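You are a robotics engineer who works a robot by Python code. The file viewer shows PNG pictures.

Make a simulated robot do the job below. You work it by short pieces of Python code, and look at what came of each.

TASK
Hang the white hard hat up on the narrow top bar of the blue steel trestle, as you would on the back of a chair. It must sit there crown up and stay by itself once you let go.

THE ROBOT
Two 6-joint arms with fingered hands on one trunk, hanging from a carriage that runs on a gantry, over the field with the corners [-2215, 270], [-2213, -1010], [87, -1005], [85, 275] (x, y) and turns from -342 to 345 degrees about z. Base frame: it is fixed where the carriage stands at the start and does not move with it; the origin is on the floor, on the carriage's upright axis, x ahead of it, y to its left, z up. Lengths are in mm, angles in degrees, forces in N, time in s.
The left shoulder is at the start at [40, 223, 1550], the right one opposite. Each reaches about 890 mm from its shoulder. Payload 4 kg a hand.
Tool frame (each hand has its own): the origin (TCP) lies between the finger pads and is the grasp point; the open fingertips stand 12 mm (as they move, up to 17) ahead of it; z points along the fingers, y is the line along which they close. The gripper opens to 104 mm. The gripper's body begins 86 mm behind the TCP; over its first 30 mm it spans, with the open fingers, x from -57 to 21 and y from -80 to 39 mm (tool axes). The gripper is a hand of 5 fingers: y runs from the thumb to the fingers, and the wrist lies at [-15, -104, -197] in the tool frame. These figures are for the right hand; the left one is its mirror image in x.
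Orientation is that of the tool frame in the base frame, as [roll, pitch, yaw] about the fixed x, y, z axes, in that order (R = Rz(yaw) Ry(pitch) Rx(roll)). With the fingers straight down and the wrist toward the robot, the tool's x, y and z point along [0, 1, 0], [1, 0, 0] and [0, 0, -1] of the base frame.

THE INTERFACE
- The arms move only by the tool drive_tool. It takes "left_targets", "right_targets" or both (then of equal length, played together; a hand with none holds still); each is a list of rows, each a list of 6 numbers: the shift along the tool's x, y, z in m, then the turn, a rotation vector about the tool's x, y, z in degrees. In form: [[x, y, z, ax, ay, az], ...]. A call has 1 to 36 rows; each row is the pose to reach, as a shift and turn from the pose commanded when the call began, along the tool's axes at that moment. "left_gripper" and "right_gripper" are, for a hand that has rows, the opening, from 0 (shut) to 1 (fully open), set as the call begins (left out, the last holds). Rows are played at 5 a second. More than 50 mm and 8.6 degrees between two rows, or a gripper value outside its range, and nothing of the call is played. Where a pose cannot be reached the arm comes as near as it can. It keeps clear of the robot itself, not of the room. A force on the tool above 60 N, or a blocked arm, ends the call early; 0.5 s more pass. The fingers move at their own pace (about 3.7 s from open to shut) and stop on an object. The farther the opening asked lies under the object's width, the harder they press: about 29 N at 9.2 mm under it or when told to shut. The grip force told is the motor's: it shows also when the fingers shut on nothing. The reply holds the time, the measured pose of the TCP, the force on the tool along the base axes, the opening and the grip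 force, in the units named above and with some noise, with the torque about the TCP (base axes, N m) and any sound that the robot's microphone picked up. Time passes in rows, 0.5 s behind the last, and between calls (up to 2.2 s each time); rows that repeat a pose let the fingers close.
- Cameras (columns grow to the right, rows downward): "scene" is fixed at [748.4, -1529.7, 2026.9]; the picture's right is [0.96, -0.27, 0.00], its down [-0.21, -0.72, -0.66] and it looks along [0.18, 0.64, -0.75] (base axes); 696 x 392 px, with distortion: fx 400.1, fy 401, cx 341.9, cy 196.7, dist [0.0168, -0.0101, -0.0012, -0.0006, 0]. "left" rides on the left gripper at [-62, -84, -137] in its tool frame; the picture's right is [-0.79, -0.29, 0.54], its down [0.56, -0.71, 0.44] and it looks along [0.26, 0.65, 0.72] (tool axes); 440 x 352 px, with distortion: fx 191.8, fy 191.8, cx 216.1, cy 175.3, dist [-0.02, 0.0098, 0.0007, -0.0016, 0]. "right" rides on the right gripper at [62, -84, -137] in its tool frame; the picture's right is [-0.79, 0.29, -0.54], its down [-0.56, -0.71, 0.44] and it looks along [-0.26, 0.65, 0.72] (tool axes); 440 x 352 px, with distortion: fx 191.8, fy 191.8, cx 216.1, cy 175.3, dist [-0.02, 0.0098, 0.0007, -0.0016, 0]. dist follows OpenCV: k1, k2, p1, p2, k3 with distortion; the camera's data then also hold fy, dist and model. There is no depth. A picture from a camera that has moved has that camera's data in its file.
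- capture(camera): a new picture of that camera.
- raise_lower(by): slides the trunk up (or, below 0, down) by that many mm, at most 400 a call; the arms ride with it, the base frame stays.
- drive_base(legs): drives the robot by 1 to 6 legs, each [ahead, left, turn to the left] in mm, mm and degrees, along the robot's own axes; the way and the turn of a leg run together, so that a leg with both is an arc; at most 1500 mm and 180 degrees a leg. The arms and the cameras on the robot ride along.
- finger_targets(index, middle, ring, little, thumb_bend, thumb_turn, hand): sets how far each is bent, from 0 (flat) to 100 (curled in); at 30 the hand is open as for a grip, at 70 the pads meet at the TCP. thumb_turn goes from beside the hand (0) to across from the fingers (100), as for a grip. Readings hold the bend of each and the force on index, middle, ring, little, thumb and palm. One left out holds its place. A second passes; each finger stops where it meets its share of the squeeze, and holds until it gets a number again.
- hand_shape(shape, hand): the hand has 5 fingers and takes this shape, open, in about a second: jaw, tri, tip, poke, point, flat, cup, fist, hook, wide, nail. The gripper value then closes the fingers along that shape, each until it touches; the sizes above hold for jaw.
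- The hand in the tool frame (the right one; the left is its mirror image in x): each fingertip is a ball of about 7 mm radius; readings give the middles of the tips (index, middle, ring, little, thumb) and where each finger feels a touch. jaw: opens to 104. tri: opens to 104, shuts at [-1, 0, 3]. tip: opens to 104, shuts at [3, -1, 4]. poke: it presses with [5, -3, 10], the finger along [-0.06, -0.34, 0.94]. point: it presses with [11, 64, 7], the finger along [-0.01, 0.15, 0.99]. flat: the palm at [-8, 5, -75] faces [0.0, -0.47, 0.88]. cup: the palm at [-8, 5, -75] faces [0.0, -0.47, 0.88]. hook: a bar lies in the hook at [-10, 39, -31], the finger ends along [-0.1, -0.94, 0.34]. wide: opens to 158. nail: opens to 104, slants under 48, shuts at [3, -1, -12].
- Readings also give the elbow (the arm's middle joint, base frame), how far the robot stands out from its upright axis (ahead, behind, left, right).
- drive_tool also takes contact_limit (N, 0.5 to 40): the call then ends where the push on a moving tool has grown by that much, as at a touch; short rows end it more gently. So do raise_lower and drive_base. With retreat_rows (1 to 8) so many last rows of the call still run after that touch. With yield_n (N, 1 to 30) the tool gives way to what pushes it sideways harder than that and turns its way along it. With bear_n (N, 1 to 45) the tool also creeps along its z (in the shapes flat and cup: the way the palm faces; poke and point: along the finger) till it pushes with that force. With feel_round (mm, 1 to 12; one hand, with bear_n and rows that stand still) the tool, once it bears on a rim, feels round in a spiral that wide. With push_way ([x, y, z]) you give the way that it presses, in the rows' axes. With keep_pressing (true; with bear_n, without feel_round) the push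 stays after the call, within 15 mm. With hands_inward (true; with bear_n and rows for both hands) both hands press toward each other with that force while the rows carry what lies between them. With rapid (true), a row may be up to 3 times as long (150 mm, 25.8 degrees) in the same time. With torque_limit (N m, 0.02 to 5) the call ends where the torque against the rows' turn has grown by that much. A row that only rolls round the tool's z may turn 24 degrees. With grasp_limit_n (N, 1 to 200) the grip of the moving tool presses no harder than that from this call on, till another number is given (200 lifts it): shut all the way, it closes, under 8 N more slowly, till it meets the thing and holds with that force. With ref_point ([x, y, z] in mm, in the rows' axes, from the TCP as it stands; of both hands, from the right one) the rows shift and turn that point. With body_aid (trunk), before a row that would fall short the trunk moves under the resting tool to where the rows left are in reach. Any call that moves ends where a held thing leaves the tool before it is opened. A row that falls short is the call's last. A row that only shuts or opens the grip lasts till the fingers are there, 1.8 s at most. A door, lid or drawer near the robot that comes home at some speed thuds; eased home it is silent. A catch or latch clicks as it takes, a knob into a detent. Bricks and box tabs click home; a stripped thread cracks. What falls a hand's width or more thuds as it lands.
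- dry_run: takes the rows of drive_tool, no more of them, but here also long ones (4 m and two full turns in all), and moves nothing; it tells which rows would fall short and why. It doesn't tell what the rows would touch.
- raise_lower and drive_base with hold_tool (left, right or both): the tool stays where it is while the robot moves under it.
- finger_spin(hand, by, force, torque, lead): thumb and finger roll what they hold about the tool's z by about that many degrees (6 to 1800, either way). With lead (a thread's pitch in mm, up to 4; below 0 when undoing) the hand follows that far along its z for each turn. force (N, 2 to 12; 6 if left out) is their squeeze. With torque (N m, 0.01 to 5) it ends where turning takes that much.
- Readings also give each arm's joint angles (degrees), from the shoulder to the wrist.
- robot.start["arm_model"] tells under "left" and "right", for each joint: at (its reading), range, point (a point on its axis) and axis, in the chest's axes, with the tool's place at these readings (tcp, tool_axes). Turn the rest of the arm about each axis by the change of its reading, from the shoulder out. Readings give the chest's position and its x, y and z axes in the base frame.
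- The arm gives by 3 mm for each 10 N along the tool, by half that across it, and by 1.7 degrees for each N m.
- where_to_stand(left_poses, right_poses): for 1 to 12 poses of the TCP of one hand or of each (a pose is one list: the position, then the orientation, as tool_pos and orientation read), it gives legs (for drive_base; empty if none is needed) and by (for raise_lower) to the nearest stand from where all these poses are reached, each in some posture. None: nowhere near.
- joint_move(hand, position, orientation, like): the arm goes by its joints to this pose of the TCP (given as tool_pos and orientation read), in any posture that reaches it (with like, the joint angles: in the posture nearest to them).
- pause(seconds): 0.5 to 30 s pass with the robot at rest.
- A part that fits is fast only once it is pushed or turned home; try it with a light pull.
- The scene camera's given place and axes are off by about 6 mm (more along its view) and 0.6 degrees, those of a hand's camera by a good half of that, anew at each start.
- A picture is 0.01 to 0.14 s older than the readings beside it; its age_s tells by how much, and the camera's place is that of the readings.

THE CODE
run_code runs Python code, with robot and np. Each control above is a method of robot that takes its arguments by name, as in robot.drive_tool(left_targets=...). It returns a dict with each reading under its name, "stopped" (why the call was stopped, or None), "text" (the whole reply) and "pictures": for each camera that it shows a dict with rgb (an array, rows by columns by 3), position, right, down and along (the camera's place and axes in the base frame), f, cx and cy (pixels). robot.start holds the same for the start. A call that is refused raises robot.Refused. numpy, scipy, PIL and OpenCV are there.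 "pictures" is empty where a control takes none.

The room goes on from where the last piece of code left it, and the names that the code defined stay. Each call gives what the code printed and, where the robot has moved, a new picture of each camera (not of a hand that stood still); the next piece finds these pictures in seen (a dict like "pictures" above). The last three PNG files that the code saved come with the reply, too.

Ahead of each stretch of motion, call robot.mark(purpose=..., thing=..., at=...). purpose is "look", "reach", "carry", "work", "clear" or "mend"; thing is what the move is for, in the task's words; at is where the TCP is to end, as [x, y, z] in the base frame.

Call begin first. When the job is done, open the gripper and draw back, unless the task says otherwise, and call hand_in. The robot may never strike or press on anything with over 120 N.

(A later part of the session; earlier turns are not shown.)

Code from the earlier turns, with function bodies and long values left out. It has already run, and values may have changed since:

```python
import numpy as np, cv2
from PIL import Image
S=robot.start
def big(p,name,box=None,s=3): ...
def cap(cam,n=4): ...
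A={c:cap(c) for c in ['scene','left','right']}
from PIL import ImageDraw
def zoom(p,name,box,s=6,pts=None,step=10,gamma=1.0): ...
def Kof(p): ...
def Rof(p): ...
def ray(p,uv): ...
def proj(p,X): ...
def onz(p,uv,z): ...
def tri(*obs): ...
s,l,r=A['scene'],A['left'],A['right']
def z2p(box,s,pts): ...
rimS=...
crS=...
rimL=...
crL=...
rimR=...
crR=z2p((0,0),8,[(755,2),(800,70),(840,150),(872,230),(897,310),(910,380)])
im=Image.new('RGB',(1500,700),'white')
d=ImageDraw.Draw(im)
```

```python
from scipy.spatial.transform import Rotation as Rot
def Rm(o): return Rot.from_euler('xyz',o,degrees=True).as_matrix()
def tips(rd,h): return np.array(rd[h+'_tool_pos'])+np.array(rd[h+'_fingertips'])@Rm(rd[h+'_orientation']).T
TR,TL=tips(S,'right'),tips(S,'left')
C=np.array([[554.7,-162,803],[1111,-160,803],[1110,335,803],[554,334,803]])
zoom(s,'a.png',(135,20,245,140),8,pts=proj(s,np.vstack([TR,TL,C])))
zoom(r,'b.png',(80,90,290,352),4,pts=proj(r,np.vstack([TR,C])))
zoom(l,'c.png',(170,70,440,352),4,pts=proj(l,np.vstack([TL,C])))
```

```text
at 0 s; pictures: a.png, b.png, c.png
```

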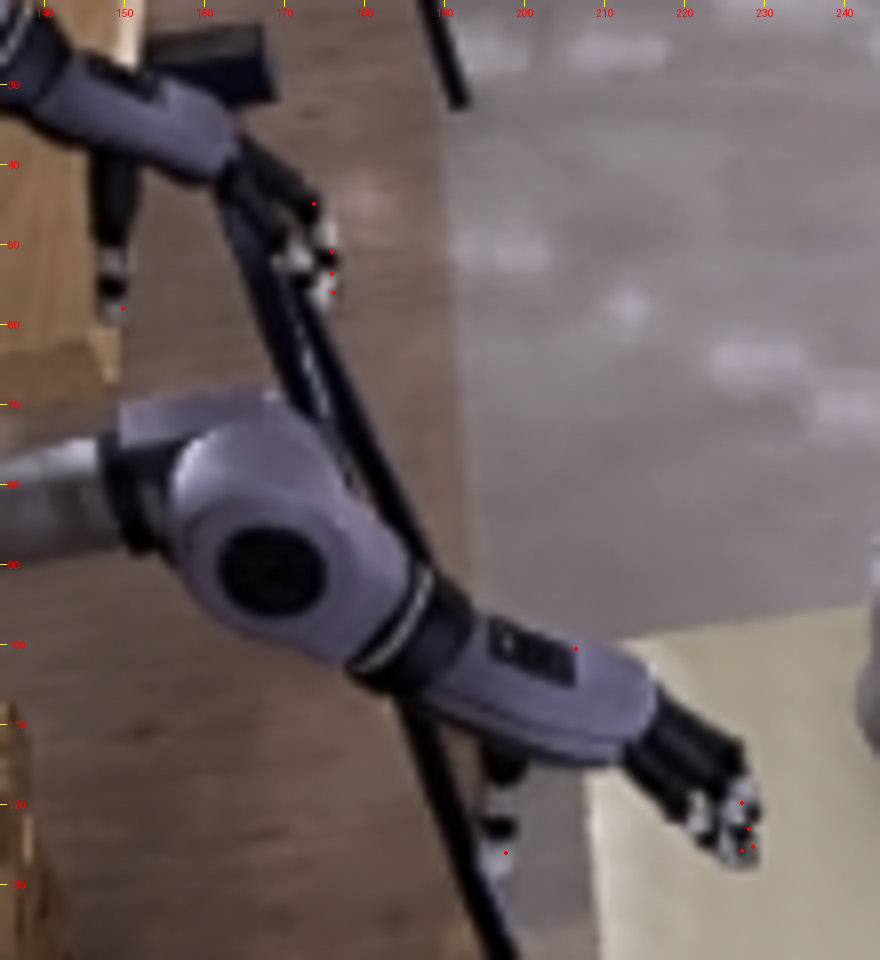

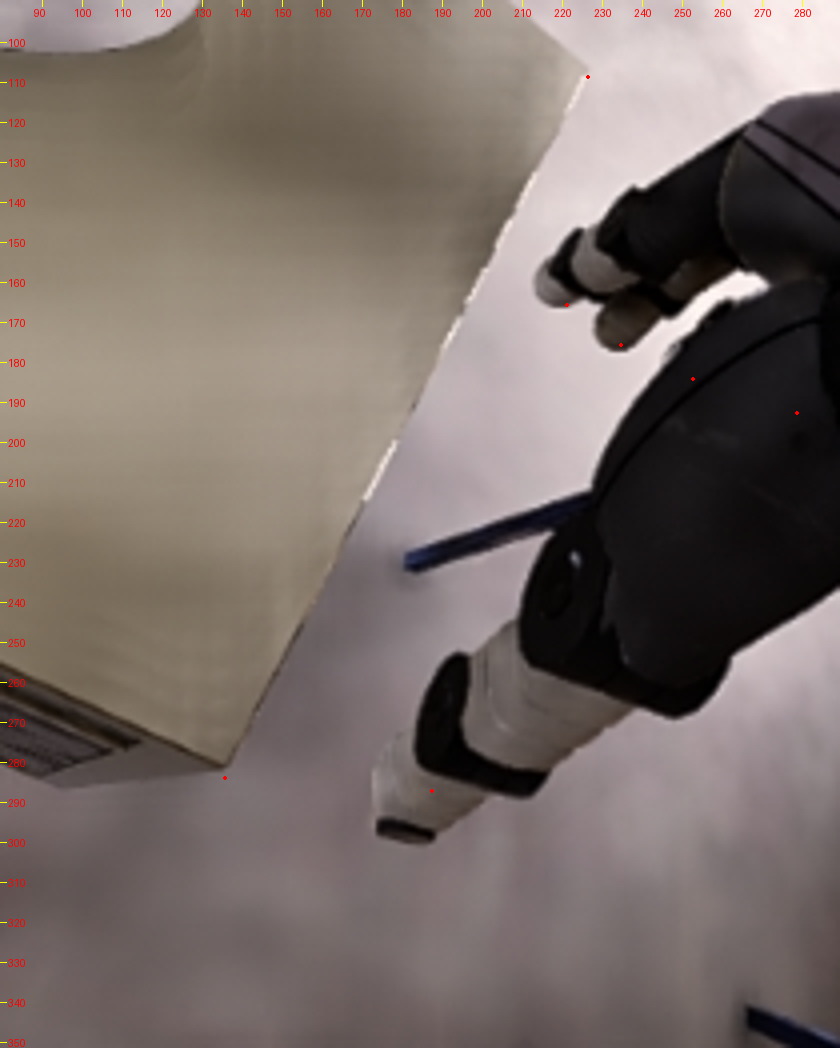

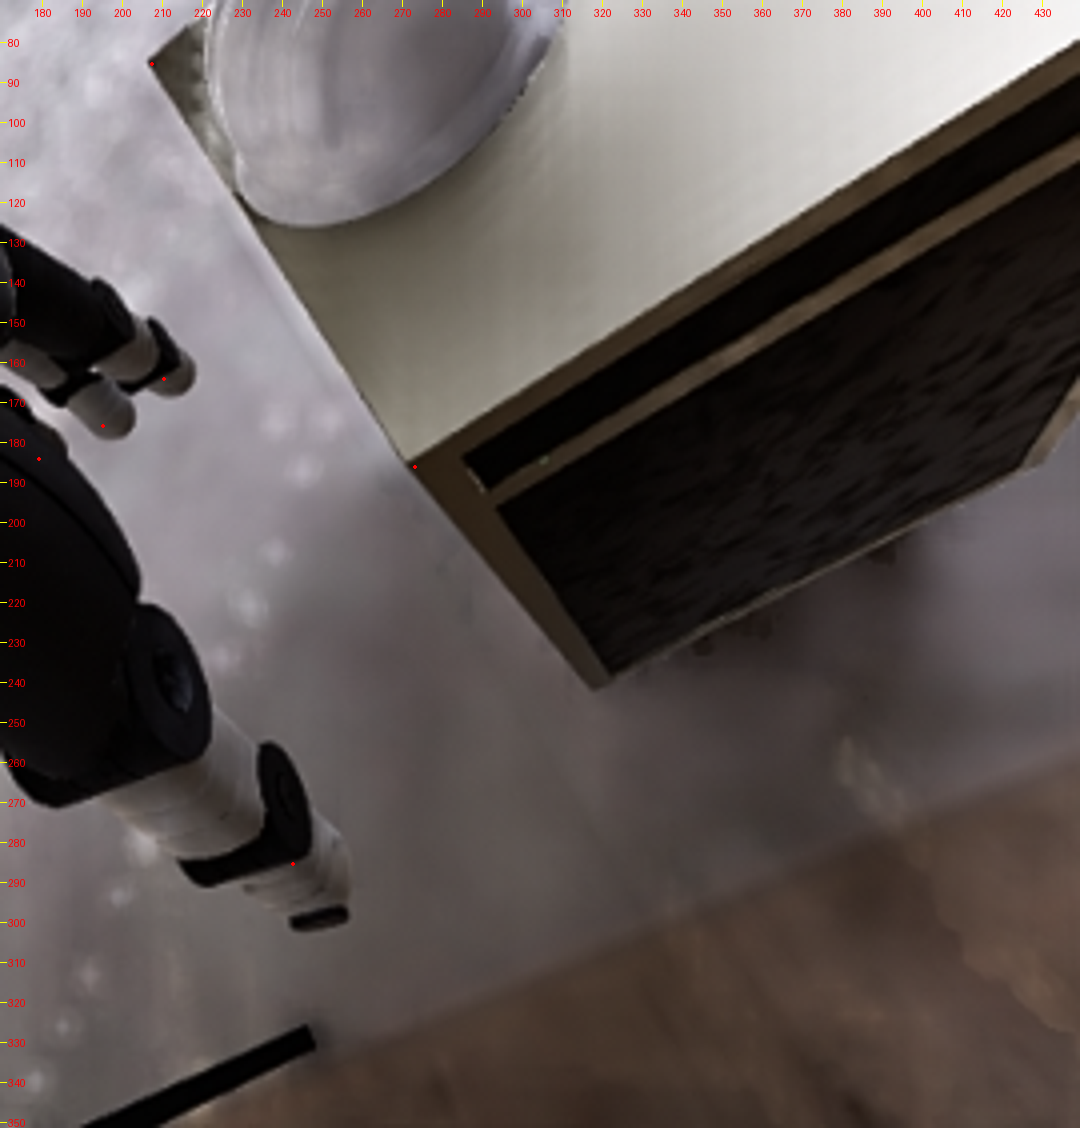

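```python
from scipy.optimize import least_squares
from scipy.ndimage import map_coordinates, gaussian_filter
CAL={c:np.zeros(6) for c in ['scene','left','right']}
def corr(p,d):
    q=dict(p);R=Rof(p);R2=Rot.from_rotvec(np.radians(d[3:])).as_matrix()@R
    q['right'],q['down'],q['along']=R2; q['position']=np.array(p['position'],float)+R.T@d[:3]; return q
def edgepts(p,X0,X1,t0,t1,n=10,w=3.5):
    im=gaussian_filter(np.asarray(p['rgb']).astype(float),(0.6,0.6,0));out=[]
    X0=np.array(X0,float);X1=np.array(X1,float)
    for t in np.linspace(t0,t1,n):
        a,b=proj(p,[X0+(X1-X0)*t,X0+(X1-X0)*(t+.01)]);e=(b-a)/np.linalg.norm(b-a);nn=np.array([-e[1],e[0]])
        if not(5<a[0]<im.shape[1]-5 and 5<a[1]<im.shape[0]-5): continue
        ss=np.arange(-w,w+.01,.1);pr=0
        for k in (-2,-1,0,1,2):
            q=a+k*e+ss[:,None]*nn
            pr=pr+np.array([map_coordinates(im[...,c],[q[:,1],q[:,0]],order=3) for c in range(3)])
        g=np.linalg.norm(np.gradient(pr,axis=1),axis=0);i=g.argmax()
        if 2<i<len(ss)-3: out.append(a+ss[i]*nn)
    return out
def casepts(m):
    cx,cy,yaw,a,b,zt,zb=m;c,sn=np.cos(np.radians(yaw)),np.sin(np.radians(yaw));o={}
    for n,(i,j) in dict(NR=(-1,-1),FR=(1,-1),FL=(1,1),NL=(-1,1)).items():
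        xy=[cx+c*i*a/2-sn*j*b/2,cy+sn*i*a/2+c*j*b/2];o[n]=np.array(xy+[zt]);o[n+'b']=np.array(xy+[zb])
    return o
def barpts(m):
    cx,cy,yaw,L,W,zt,th,fl,fw=m;u=np.array([np.cos(np.radians(yaw)),np.sin(np.radians(yaw)),0]);v=np.array([-u[1],u[0],0]);c=np.array([cx,cy,0.]);o={}
    for n,(i,j) in dict(bFL=(1,1),bFR=(1,-1),bNL=(-1,1),bNR=(-1,-1)).items():
        o[n]=c+i*L/2*u+j*W/2*v+[0,0,zt];o[n+'b']=o[n]-[0,0,th];o['f'+n[1:]]=c+i*fl*u+j*fw*v+[0,0,5]
    return o
case0=[832,87,0,556,496,803,100];bar0=[815,-850,33.8,790,57,1100,40,330,240]
cp=casepts(case0);bp=barpts(bar0)
PO=[('scene',s,'NR',(212.7,166.3)),('right',r,'NR',(136.5,281)),('scene',s,'FR',(336,143)),('right',r,'FR',(226.5,107)),('scene',s,'FL',(311.5,84.8)),('left',l,'FL',(206.2,85)),('left',l,'NL',(271,185)),
('scene',s,'NRb',(242.5,254.8)),('right',r,'NRb',(94.5,286)),('left',l,'NRb',(429.5,185.5)),('left',l,'NLb',(318.5,242)),('scene',s,'FRb',(337,233)),
('scene',s,'bFL',(375.7,160)),('scene',s,'bFR',(389.3,168)),('scene',s,'bNL',(168.8,340)),('scene',s,'bNR',(183.5,356.7)),('scene',s,'bNRb',(188.5,362.3)),('scene',s,'bFRb',(388.5,175.5)),
('scene',s,'fFL',(330.5,288.5)),('right',r,'fFL',(182,229.7)),('scene',s,'fFR',(402,343.5)),('right',r,'fNR',(267,343.5)),('scene',s,'blk',(202,152.5)),('left',l,'blk',(246.5,329)),
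('scene',s,'tR',(196.8,126.3)),('scene',s,'tL',(148.7,58))]
LO=[]
for cam,p,a,b,t0,t1 in [('scene',s,'NL','FL',.08,.3),('scene',s,'NL','FL',.76,.95),('scene',s,'FR','FL',.05,.95),('scene',s,'NR','NL',.05,.6),('right',r,'NR','FR',.05,.95),('right',r,'FR','FL',.05,.7),('right',r,'NR','NL',.03,.35),('left',l,'NL','FL',.03,.4),('left',l,'NL','FL',.65,.95),('left',l,'NL','NR',.03,.8),('left',l,'FL','FR',.55,.8)]:
    for uv in edgepts(p,cp[a],cp[b],t0,t1,6,w=4): LO.append((cam,p,a,b,uv))
def world(x):
    W={};W.update(casepts(x[18:25]));W.update(barpts(x[25:34]));W['blk']=np.array([x[34],x[35],5]);W['tR']=TR[4];W['tL']=TL[4];return W
def cals(x): return {'scene':x[0:6],'left':x[6:12],'right':x[12:18]}
def linedist(q,Xa,Xb,uv):
    o,d=ray(q,uv);n=np.cross(Xa-o,Xb-o);n/=np.linalg.norm(n);return n@d*q['f']/ (d@q['along'])
def res(x):
    W=world(x);c=cals(x);o=[];cache={}
    def Q(cam,p):
        if id(p) not in cache: cache[id(p)]=corr(p,c[cam])
        return cache[id(p)]
    for cam,p,n,uv in PO: o+=list((proj(Q(cam,p),W[n])[0]-uv)/0.7)
    for cam,p,a,b,uv in LO: o.append(linedist(Q(cam,p),W[a],W[b],uv)/0.8)
    o+=list(x[:6]/[4,4,8,.4,.4,.4])+list(x[6:12]/[2.5,2.5,3,.25,.25,.25])+list(x[12:18]/[2.5,2.5,3,.25,.25,.25])
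    return np.array(o)
x0=np.r_[np.zeros(18),case0,bar0,400,600]
f=least_squares(res,x0,loss='soft_l1');X=f.x;sd=np.sqrt(np.diag(np.linalg.inv(f.jac.T@f.jac)))
print(cals(X));print('case',X[18:25],sd[18:25]);print('bar',X[25:34],sd[25:34]);print(res(X).round(1))
CAL=cals(X)
s2,l2,r2=corr(s,CAL['scene']),corr(l,CAL['left']),corr(r,CAL['right'])
im=Image.new('RGB',(1500,700),'white');d=ImageDraw.Draw(im)
for k,z in enumerate(X[23]+np.array([0,8,16])):
    for c,p,pts in [('red',s2,rimS),('green',l2,rimL),('blue',r2,rimR)]:
        Q=np.array([onz(p,uv,z)[:2] for uv in pts])
        d.line([(k*500+(x-690)*1.6,(380-y)*1.6) for x,y in Q],fill=c)
im.save('a.png')
```

```text
{'scene': array([-0.45,  1.3 ,  8.04, -0.23, -0.1 ,  0.11]), 'left': array([ 0.71,  0.25, -0.31,  0.06,  0.04,  0.02]), 'right': array([ 0.56,  0.83,  0.37,  0.42, -0.42,  0.25])}
case [834.94  87.09   0.1  556.7  502.28 805.19 116.84] [2.21 2.29 0.18 2.7  2.59 2.15 5.6 ]
bar [ 813.94 -857.13   34.02  800.92   58.1  1098.09   36.52  382.84  240.74] [2.62 6.08 0.23 5.17 2.08 6.64 3.3  3.22 2.44]
[ 0.2  0.  -0.5 -0.2  0.6  0.6  0.1 -0.3  0.1 -0.8  0.1  0.3 -0.4  1.1 -0.7 -0.1  0.3  0.3 -0.3  0.2 -0.1  0.4  0.5 -0.2 -0.3  0.1  0.4 -0.2 -0.
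  0.3  0.3 -0.3 -0.4 -0.1  0.1  0.3  0.1 -0.3  0.1  0.4 -0.2 -0.2  0.5 -0.1 -0.1 -0.  -0.  -0.  -0.4  0.7  0.1  0.8  0.1 -0.1 -0.1  0.2  0.1  0.1
  0.5  0.2 -0.  -0.3 -0.2  0.4  0.6  0.7  0.5  0.6 -0.6 -0.5  0.1 -0.1 -0.2 -0.2 -0.2  0.  -0.7  1.3 -0.6 -0.4  0.3 -0.6  0.4  0.3  0.1  0.1 -0.1
 -0.1 -0.2 -0.1 -0.   0.1  0.1 -0.7 -0.4 -0.1 -0.  -0.1 -0.1 -0.2 -0.2 -0.1  0.1 -0.  -0.1 -0.3 -0.2 -0.1  0.3  0.5 -0.2  2.7 -0.3  0.9 -0.2 -0.3
 -0.1  0.3  1.  -0.6 -0.2  0.3  0.3  0.1 -0.1  0.2  0.1  0.1  0.2  0.3  0.1  1.7 -1.7  1. ]
at 0 s; pictures: a.png
```

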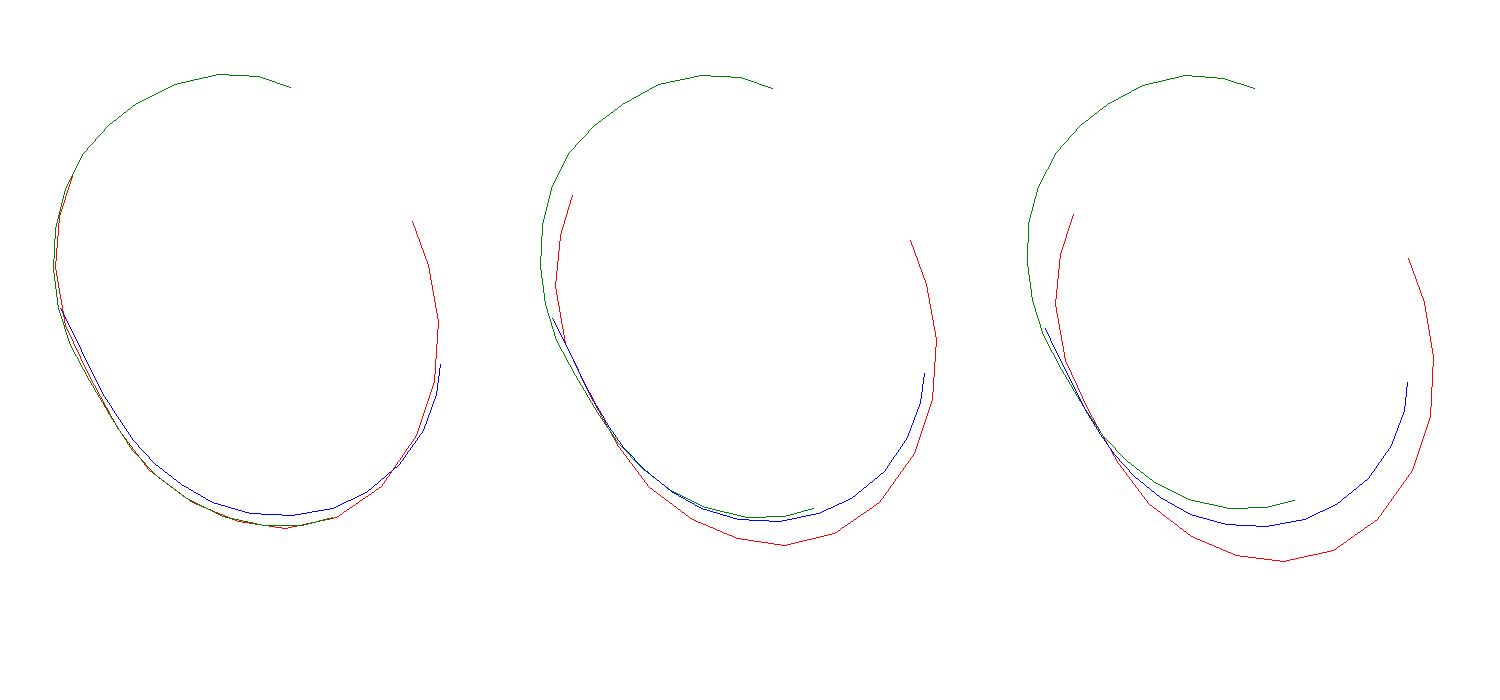

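```python
ZT=X[23]
rimP=np.array([onz(p,uv,ZT+1)[:2] for p,pts in [(s2,rimS),(l2,rimL),(r2,rimR)] for uv in pts])
def rimres(m):
    cx,cy,yaw,a,b,n,e=m;c,sn=np.cos(np.radians(yaw)),np.sin(np.radians(yaw));d=rimP-[cx,cy];u=d@[c,sn];v=d@[-sn,c]
    return ((abs(u/a)**n+abs(v/(b*(1+e*u/a)))**n)**(1/n)-1)*130
fr=least_squares(rimres,[842,194,-68,145,112,2.2,0]);print(fr.x,np.std(fr.fun));RIM=fr.x
def crown_f(m,P):
    u0,v0,a,b,h,n=m;yaw=np.radians(RIM[2]);c,sn=np.cos(yaw),np.sin(yaw);d=P[...,:2]-RIM[:2]
    u=d@[c,sn]-u0;v=d@[-sn,c]-v0;w=np.clip(P[...,2]-ZT,0,None)
    return (np.hypot(u/a,v/b)**n+(w/h)**n)**(1/n)
rays=[ray(p,uv) for p,pts in [(s2,crS),(l2,crL),(r2,crR)] for uv in pts]
def cres(m):
    o=[]
    for O,D in rays:
        t0=(np.array([842,194,880])-O)@D;t=t0+np.arange(-150,150,2.);P=O+t[:,None]*D
        o.append((crown_f(m,P).min()-1)*110)
    return np.array(o)
fc=least_squares(cres,[-15,0,120,100,150,2.3]);print(fc.x,fc.fun.round(1));CR=fc.x
yaw=np.radians(RIM[2]);U=np.array([np.cos(yaw),np.sin(yaw),0]);V=np.array([-U[1],U[0],0]);H0=np.array([RIM[0],RIM[1],ZT])
for O,D in rays:
    t0=(np.array([842,194,880])-O)@D;t=t0+np.arange(-150,150,2.);P=O+t[:,None]*D;q=P[crown_f(CR,P).argmin()]-H0
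    print([int(q@U),int(q@V),int(q[2])],end=' ')
def hatmesh(CR=CR,RIM=RIM):
    u0,v0,a,b,h,n=CR;o=[]
    for w in [25,50,75,100,125]:
        k=(1-(w/h)**n)**(1/n)
        for t in np.linspace(0,2*np.pi,60): o.append([u0+a*k*np.cos(t),v0+b*k*np.sin(t),w])
    for t in np.linspace(0,np.pi,60): o.append([u0+a*np.sign(np.cos(t))*abs(np.cos(t))**(2/n),v0,h*abs(np.sin(t))**(2/n)])
    a,b,n,e=RIM[3:]
    for t in np.linspace(0,2*np.pi,80):
        u=a*np.sign(np.cos(t))*abs(np.cos(t))**(2/n);o.append([u,b*(1+e*u/a)*np.sign(np.sin(t))*abs(np.sin(t))**(2/n),1])
    return np.array(o)
M=H0+hatmesh()@np.array([U,V,[0,0,1]])
zoom(s,'a.png',(225,65,305,135),12,pts=proj(s2,M))
zoom(l,'b.png',(195,15,335,140),8,pts=proj(l2,M))
zoom(r,'c.png',(0,0,150,120),8,pts=proj(r2,M))
```

```text
[846.34 191.88 -66.71 142.52 112.15   2.19  -0.05] 2.1400936659442586
[-17.36  -0.76 113.21  96.22 138.56   2.86] [-1.  -2.   0.2  2.3 -2.   0.8  1.3  0.7  0.3 -2.7  0.2  0.5  2.7 -0.1 -0.2 -0.1  0.5  0.8  0.6  0.3 -0.3 -2.7 -0.4  1.1  1.5  1.3  0.6 -0.3  2.
  2.5  0.7 -2.3 -1.  -1.3 -1.9 -1.9 -1.  -0.1]
[-73, -81, 42] [-78, -73, 68] [-86, -63, 89] [-91, -50, 105] [-92, -29, 112] [-92, -9, 122] [-87, 12, 126] [-62, 47, 124] [-40, 61, 120] [-15, 72, 106] [8, 80, 92] [25, 83, 71] [38, 83, 48] [-119, 36, 47] [-112, 41, 68] [-100, 47, 89] [-85, 51, 105] [-67, 53, 118] [-43, 54, 126] [-20, 51, 129] [2, 46, 130] [21, 35, 127] [34, 25, 129] [46, 14, 128] [55, 1, 125] [63, -13, 117] [68, -24, 108] [70, -35, 95] [73, -47, 80] [73, -55, 64] [70, -60, 44] [66, -62, 21] [45, 40, 116] [55, 36, 110] [65, 32, 100] [74, 27, 89] [83, 22, 77] [89, 17, 63]
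at 0 s; pictures: a.png, b.png, c.png
```

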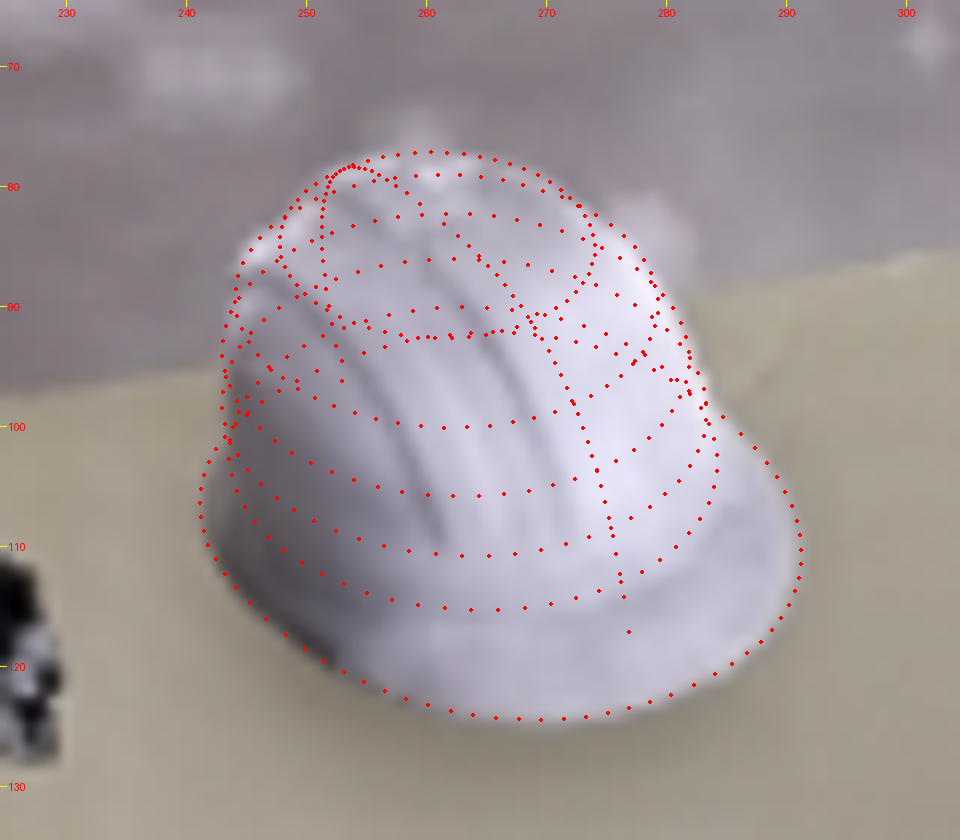

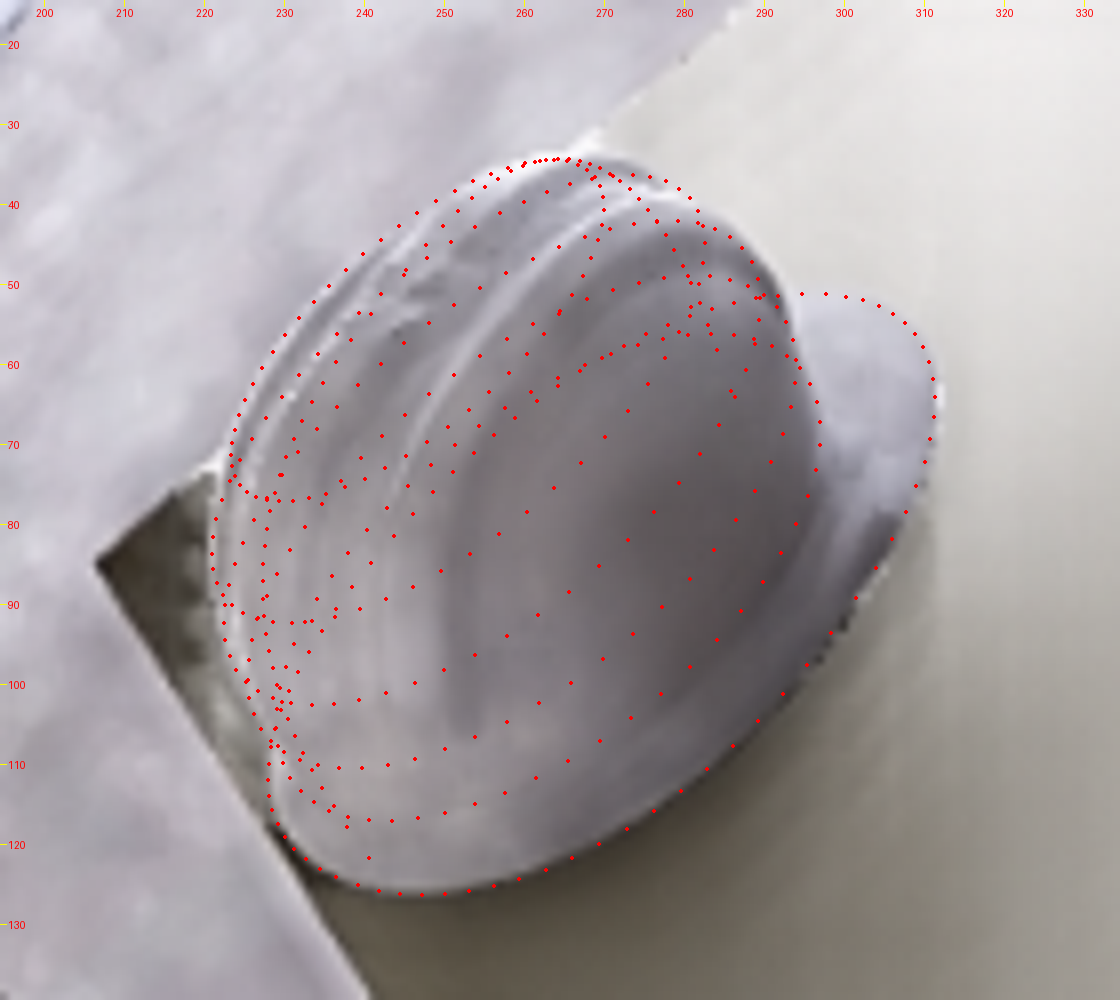

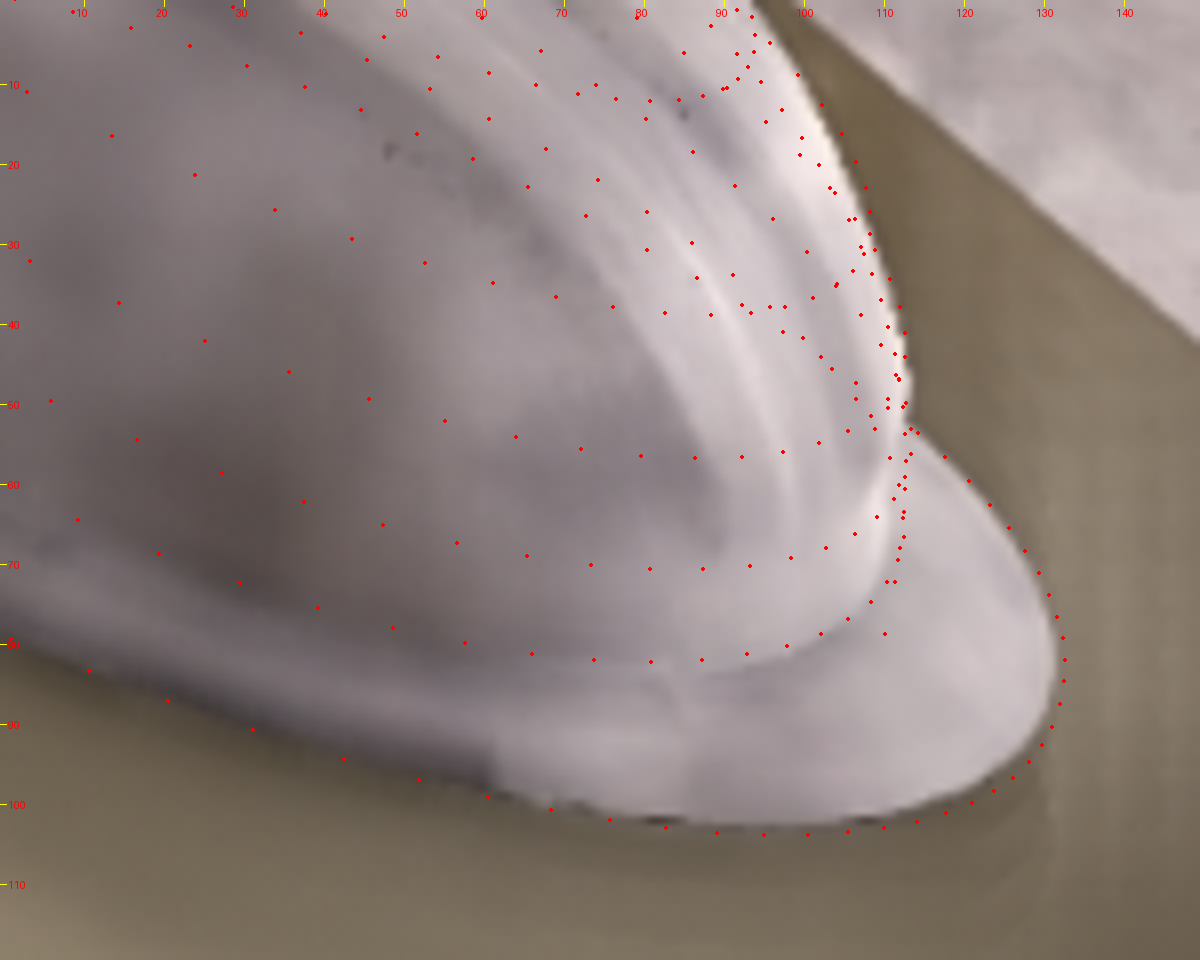

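```python
zoom(s,'a.png',(0,0,230,200),5,gamma=.7)
zoom(s,'b.png',(0,150,230,392),4,gamma=.7)
for uv in [(145,185),(140,230),(135,350),(132,390)]: print('floor',onz(s2,uv,0))
for z in [500,600,700,800,900,1000]:
    print(z,[onz(s2,uv,z)[:2].round() for uv in [(120,97),(85,390),(23,98),(149,66),(153,5),(168,27)]])
print(proj(s2,[[0,0,1550],[0,0,1400],[0,0,1300],[0,0,1200],[40,-223,1550],[40,223,1550],S['left_elbow'],S['right_elbow']]))
print([onz(r2,uv,z).round() for uv in [(314,250),(317,340)] for z in (600,800,1000)])
```

```text
floor [-31.03 674.37   0.  ]
floor [-45.93 277.27   0.  ]
floor [ -33.65 -504.7     0.  ]
floor [ -36.37 -698.92   -0.  ]
500 [array([-21., 991.]), array([  -1., -858.]), array([-615., 1142.]), array([ 146., 1335.]), array([ 150., 2366.]), array([ 275., 1910.])]
600 [array([ 29., 826.]), array([  48., -902.]), array([-525.,  966.]), array([ 186., 1147.]), array([ 189., 2110.]), array([ 306., 1684.])]
700 [array([ 80., 660.]), array([  98., -946.]), array([-435.,  791.]), array([226., 959.]), array([ 229., 1854.]), array([ 337., 1458.])]
800 [array([131., 494.]), array([ 147., -990.]), array([-345.,  615.]), array([265., 771.]), array([ 268., 1598.]), array([ 369., 1232.])]
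900 [array([181., 329.]), array([  196., -1034.]), array([-256.,  440.]), array([305., 582.]), array([ 308., 1342.]), array([ 400., 1006.])]
1000 [array([232., 163.]), array([  246., -1078.]), array([-166.,  264.]), array([345., 394.]), array([ 347., 1086.]), array([431., 780.])]
[[-45.12 -18.89]
 [-12.17  30.63]
 [  7.06  59.27]
 [ 24.37  84.99]
 [-56.64  11.94]
 [ -8.81 -45.8 ]
 [ 38.27  30.13]
 [ 67.68  87.65]]
[array([ 988., -908.,  600.]), array([ 818., -613.,  800.]), array([ 648., -317., 1000.]), array([ 644., -904.,  600.]), array([ 598., -610.,  800.]), array([ 553., -316., 1000.])]
at 0 s; pictures: a.png, b.png
```

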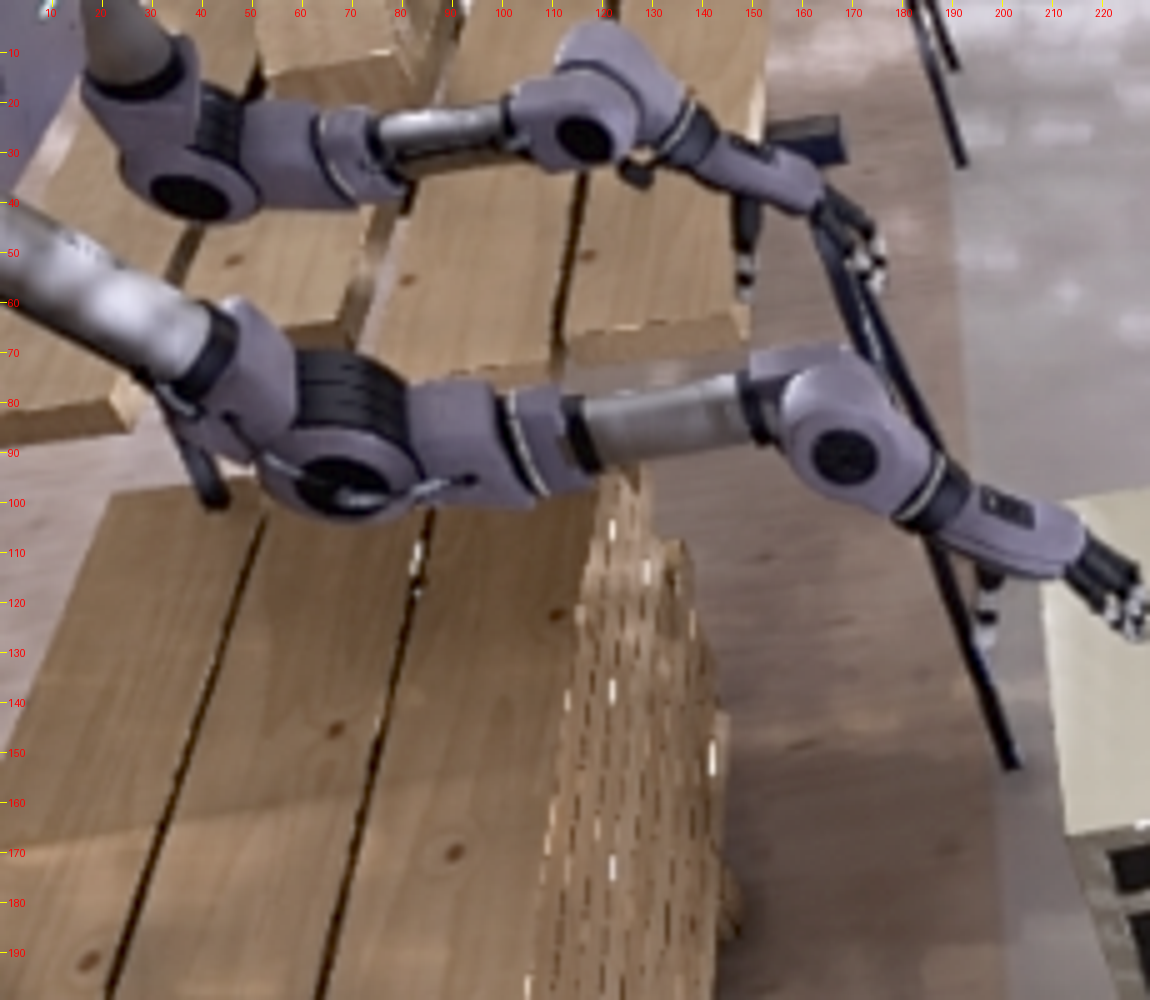

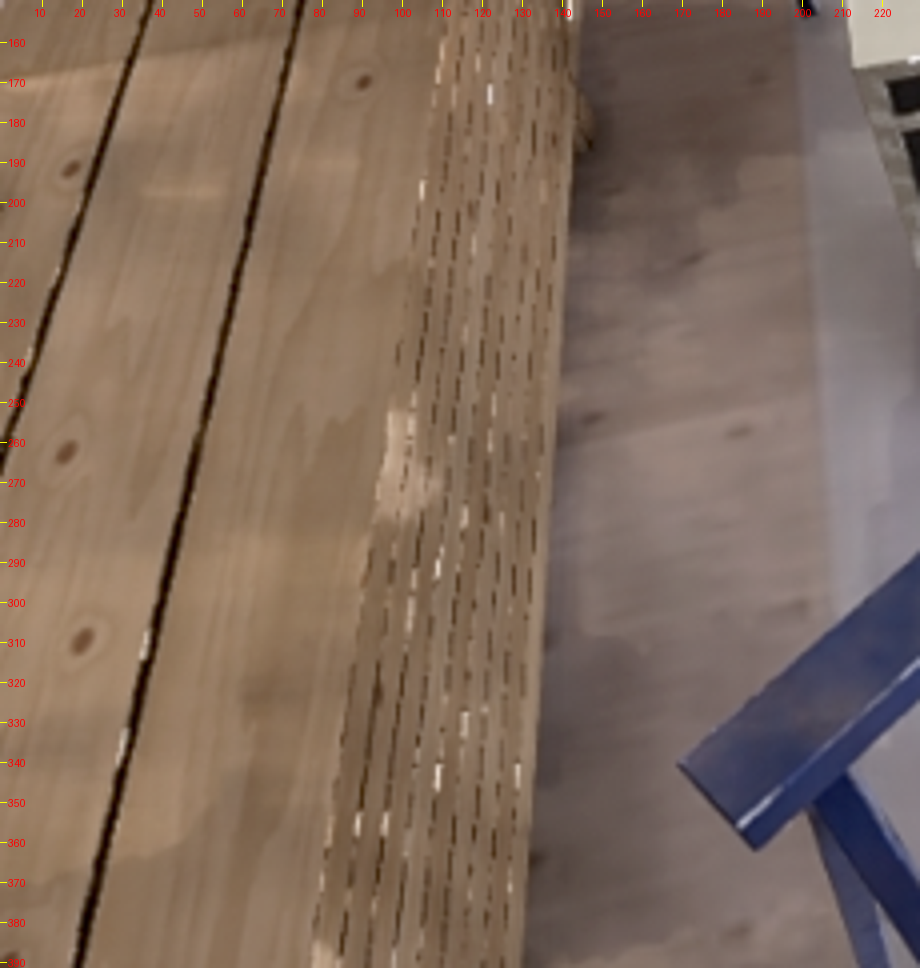

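```python
print('black foot',X[34:36])
def plane(p,a,b):
    o,d1=ray(p,a);_,d2=ray(p,b);n=np.cross(d1,d2);n/=np.linalg.norm(n);return n,n@o
n1,c1=plane(l2,(246.5,328.7),(200,350.5))
for uv in [(202,152),(187.5,110),(171,68),(163,44)]:
    o,d=ray(s2,uv);print(o+d*(c1-n1@o)/(n1@d))
print(onz(s2,(192,33),0),onz(s2,(190,13),0),onz(s2,(42,101),0))
AM=S['arm_model']
def fk(h,q):
    m=AM[h];R=np.eye(3);t=np.zeros(3);pts=[]
    for i in range(7):
        p=np.array(m['point'][i]);pts.append(R@p+t)
        if i==2: continue
        Ri=Rot.from_rotvec(np.array(m['axis'][i])/np.linalg.norm(m['axis'][i])*np.radians(q[i]-m['at'][i])).as_matrix()
        t=R@(p-Ri@p)+t;R=R@Ri
    return R@np.array(m['tcp'])+t,R@np.array(m['tool_axes']).T,np.array(pts)
def Rz(a): return Rot.from_euler('z',a,degrees=True).as_matrix()
IDX=[0,1,3,4,5,6]
def ik(h,P,R,base,q0=None):
    # base = x,y,heading,chest z
    B=Rz(base[2]);c=np.array([base[0],base[1],base[3]]);Pl=B.T@(np.array(P)-c);Rl=B.T@R
    rg=np.array(AM[h]['range'])[IDX];q0=np.array(AM[h]['at'] if q0 is None else q0,float)
    def f(x):
        q=np.zeros(7);q[IDX]=x;p,Rr,_=fk(h,q);return np.r_[p-Pl,Rot.from_matrix(Rr@Rl.T).as_rotvec()*200]
    o=least_squares(f,np.clip(q0[IDX],rg[:,0]+.1,rg[:,1]-.1),bounds=(rg[:,0],rg[:,1]),max_nfev=60)
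    q=np.zeros(7);q[IDX]=o.x;return q,np.linalg.norm(o.fun),fk(h,q)[2]@B.T+c
for h in ['left','right']:
    p,R,pts=fk(h,[0,0,0,2,0,0,0]);print(h,p,pts.round().tolist())
```

```text
black foot [362.96 903.69]
[363.8  908.26   5.79]
[ 348.54 1008.19  315.43]
[ 335.4  1020.8   634.26]
[ 328.39 1079.63  767.15]
[ 360.2  2837.18    0.  ] [ 356.32 3324.57    0.  ] [-900.09 1929.56    0.  ]
left [  23.19  270.51 -875.25] [[40.0, 152.0, 0.0], [40.0, 223.0, 0.0], [40.0, 223.0, -103.0], [70.0, 223.0, -344.0], [43.0, 223.0, -444.0], [51.0, 286.0, -654.0], [53.0, 286.0, -709.0]]
right [  23.34 -270.63 -875.25] [[40.0, -152.0, 0.0], [40.0, -223.0, 0.0], [40.0, -223.0, -103.0], [70.0, -223.0, -344.0], [44.0, -223.0, -444.0], [51.0, -286.0, -654.0], [53.0, -286.0, -709.0]]
at 0 s; pictures: none, as the robot has not moved
```

```python
def hc(P): d=np.array(P)-H0; return np.array([d@U,d@V,d[2]])
P,e=tri((s2,(252.4,120.3)),(r2,(61.4,98.1)),(l2,(307.3,80)));print('peak corner',hc(P),e)
P,e=tri((s2,(261.5,110.5)),(r2,(90,69)));print('ridge end',hc(P),e)
rrays=[(ray(p,uv),w) for p,pts,w in [(s2,rimS,2.5),(l2,rimL,1.5),(r2,rimR,1.)] for uv in pts]
th=np.linspace(-np.pi,np.pi,1441)
def rim3(m):
    cx,cy,yaw=m[:3];rr=m[3]+sum(m[4+i]*np.cos((i+2)*th) for i in range(4));z=m[8]+sum(m[9+i]*np.cos((i+1)*th) for i in range(4))
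    a=th+np.radians(yaw);return np.c_[cx+rr*np.cos(a),cy+rr*np.sin(a),ZT+z]
def r3(m):
    Cc=rim3(m);o=[]
    for (O,D),w in rrays:
        d=Cc-O;e=d-np.outer(d@D,D);i=min(max(np.linalg.norm(e,axis=1).argmin(),1),len(th)-2);t=Cc[i+1]-Cc[i-1];n=np.cross(D,t);o.append(e[i]@n/np.linalg.norm(n)/w)
    return np.r_[o,m[9:13]/[10,10,5,5]]
f3=least_squares(r3,[846,192,-68,128,15,0,0,0,3,0,0,0,0]);print(f3.x,np.sqrt(np.diag(np.linalg.inv(f3.jac.T@f3.jac))),f3.fun.std())
print(np.array([hc(p) for p in rim3(f3.x)[720::60]]).round())
def enh(p,name,box,s=8):
    a=np.asarray(p['rgb'])[box[1]:box[3],box[0]:box[2]].astype(float).mean(2)
    a=cv2.resize(a,None,fx=s,fy=s,interpolation=cv2.INTER_CUBIC);a=a-0.8*gaussian_filter(a,s*6);a=(a-a.mean())/a.std()*55+128
    Image.fromarray(np.clip(a,0,255).astype(np.uint8)).save(name)
enh(r,'a.png',(0,0,150,120));enh(l,'b.png',(195,15,335,140));enh(s,'c.png',(225,65,305,135),12)
```

```text
peak corner [  39.49 -107.52    1.41] [2.5, 3.5, 1.9]
ridge end [ 67.64 -62.37  52.91] [0.8, 0.8]
[844.46 194.38 -67.64 127.64  15.14   0.76  -0.03  -0.17   2.35   1.42   0.22  -2.02   1.17] [0.94 0.59 1.48 0.47 0.83 0.93 0.56 0.39 0.94 1.   0.99 1.07 0.77] 0.8792808250819364
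[[ 140.   -3.    3.]
 [ 134.   34.    3.]
 [ 115.   65.    3.]
 [  88.   88.    4.]
 [  58.  102.    4.]
 [  28.  109.    5.]
 [  -1.  112.    3.]
 [ -31.  111.    1.]
 [ -62.  105.   -1.]
 [ -92.   91.   -1.]
 [-119.   69.    1.]
 [-138.   38.    3.]
 [-145.    2.    4.]]
at 0 s; pictures: a.png, b.png, c.png
```

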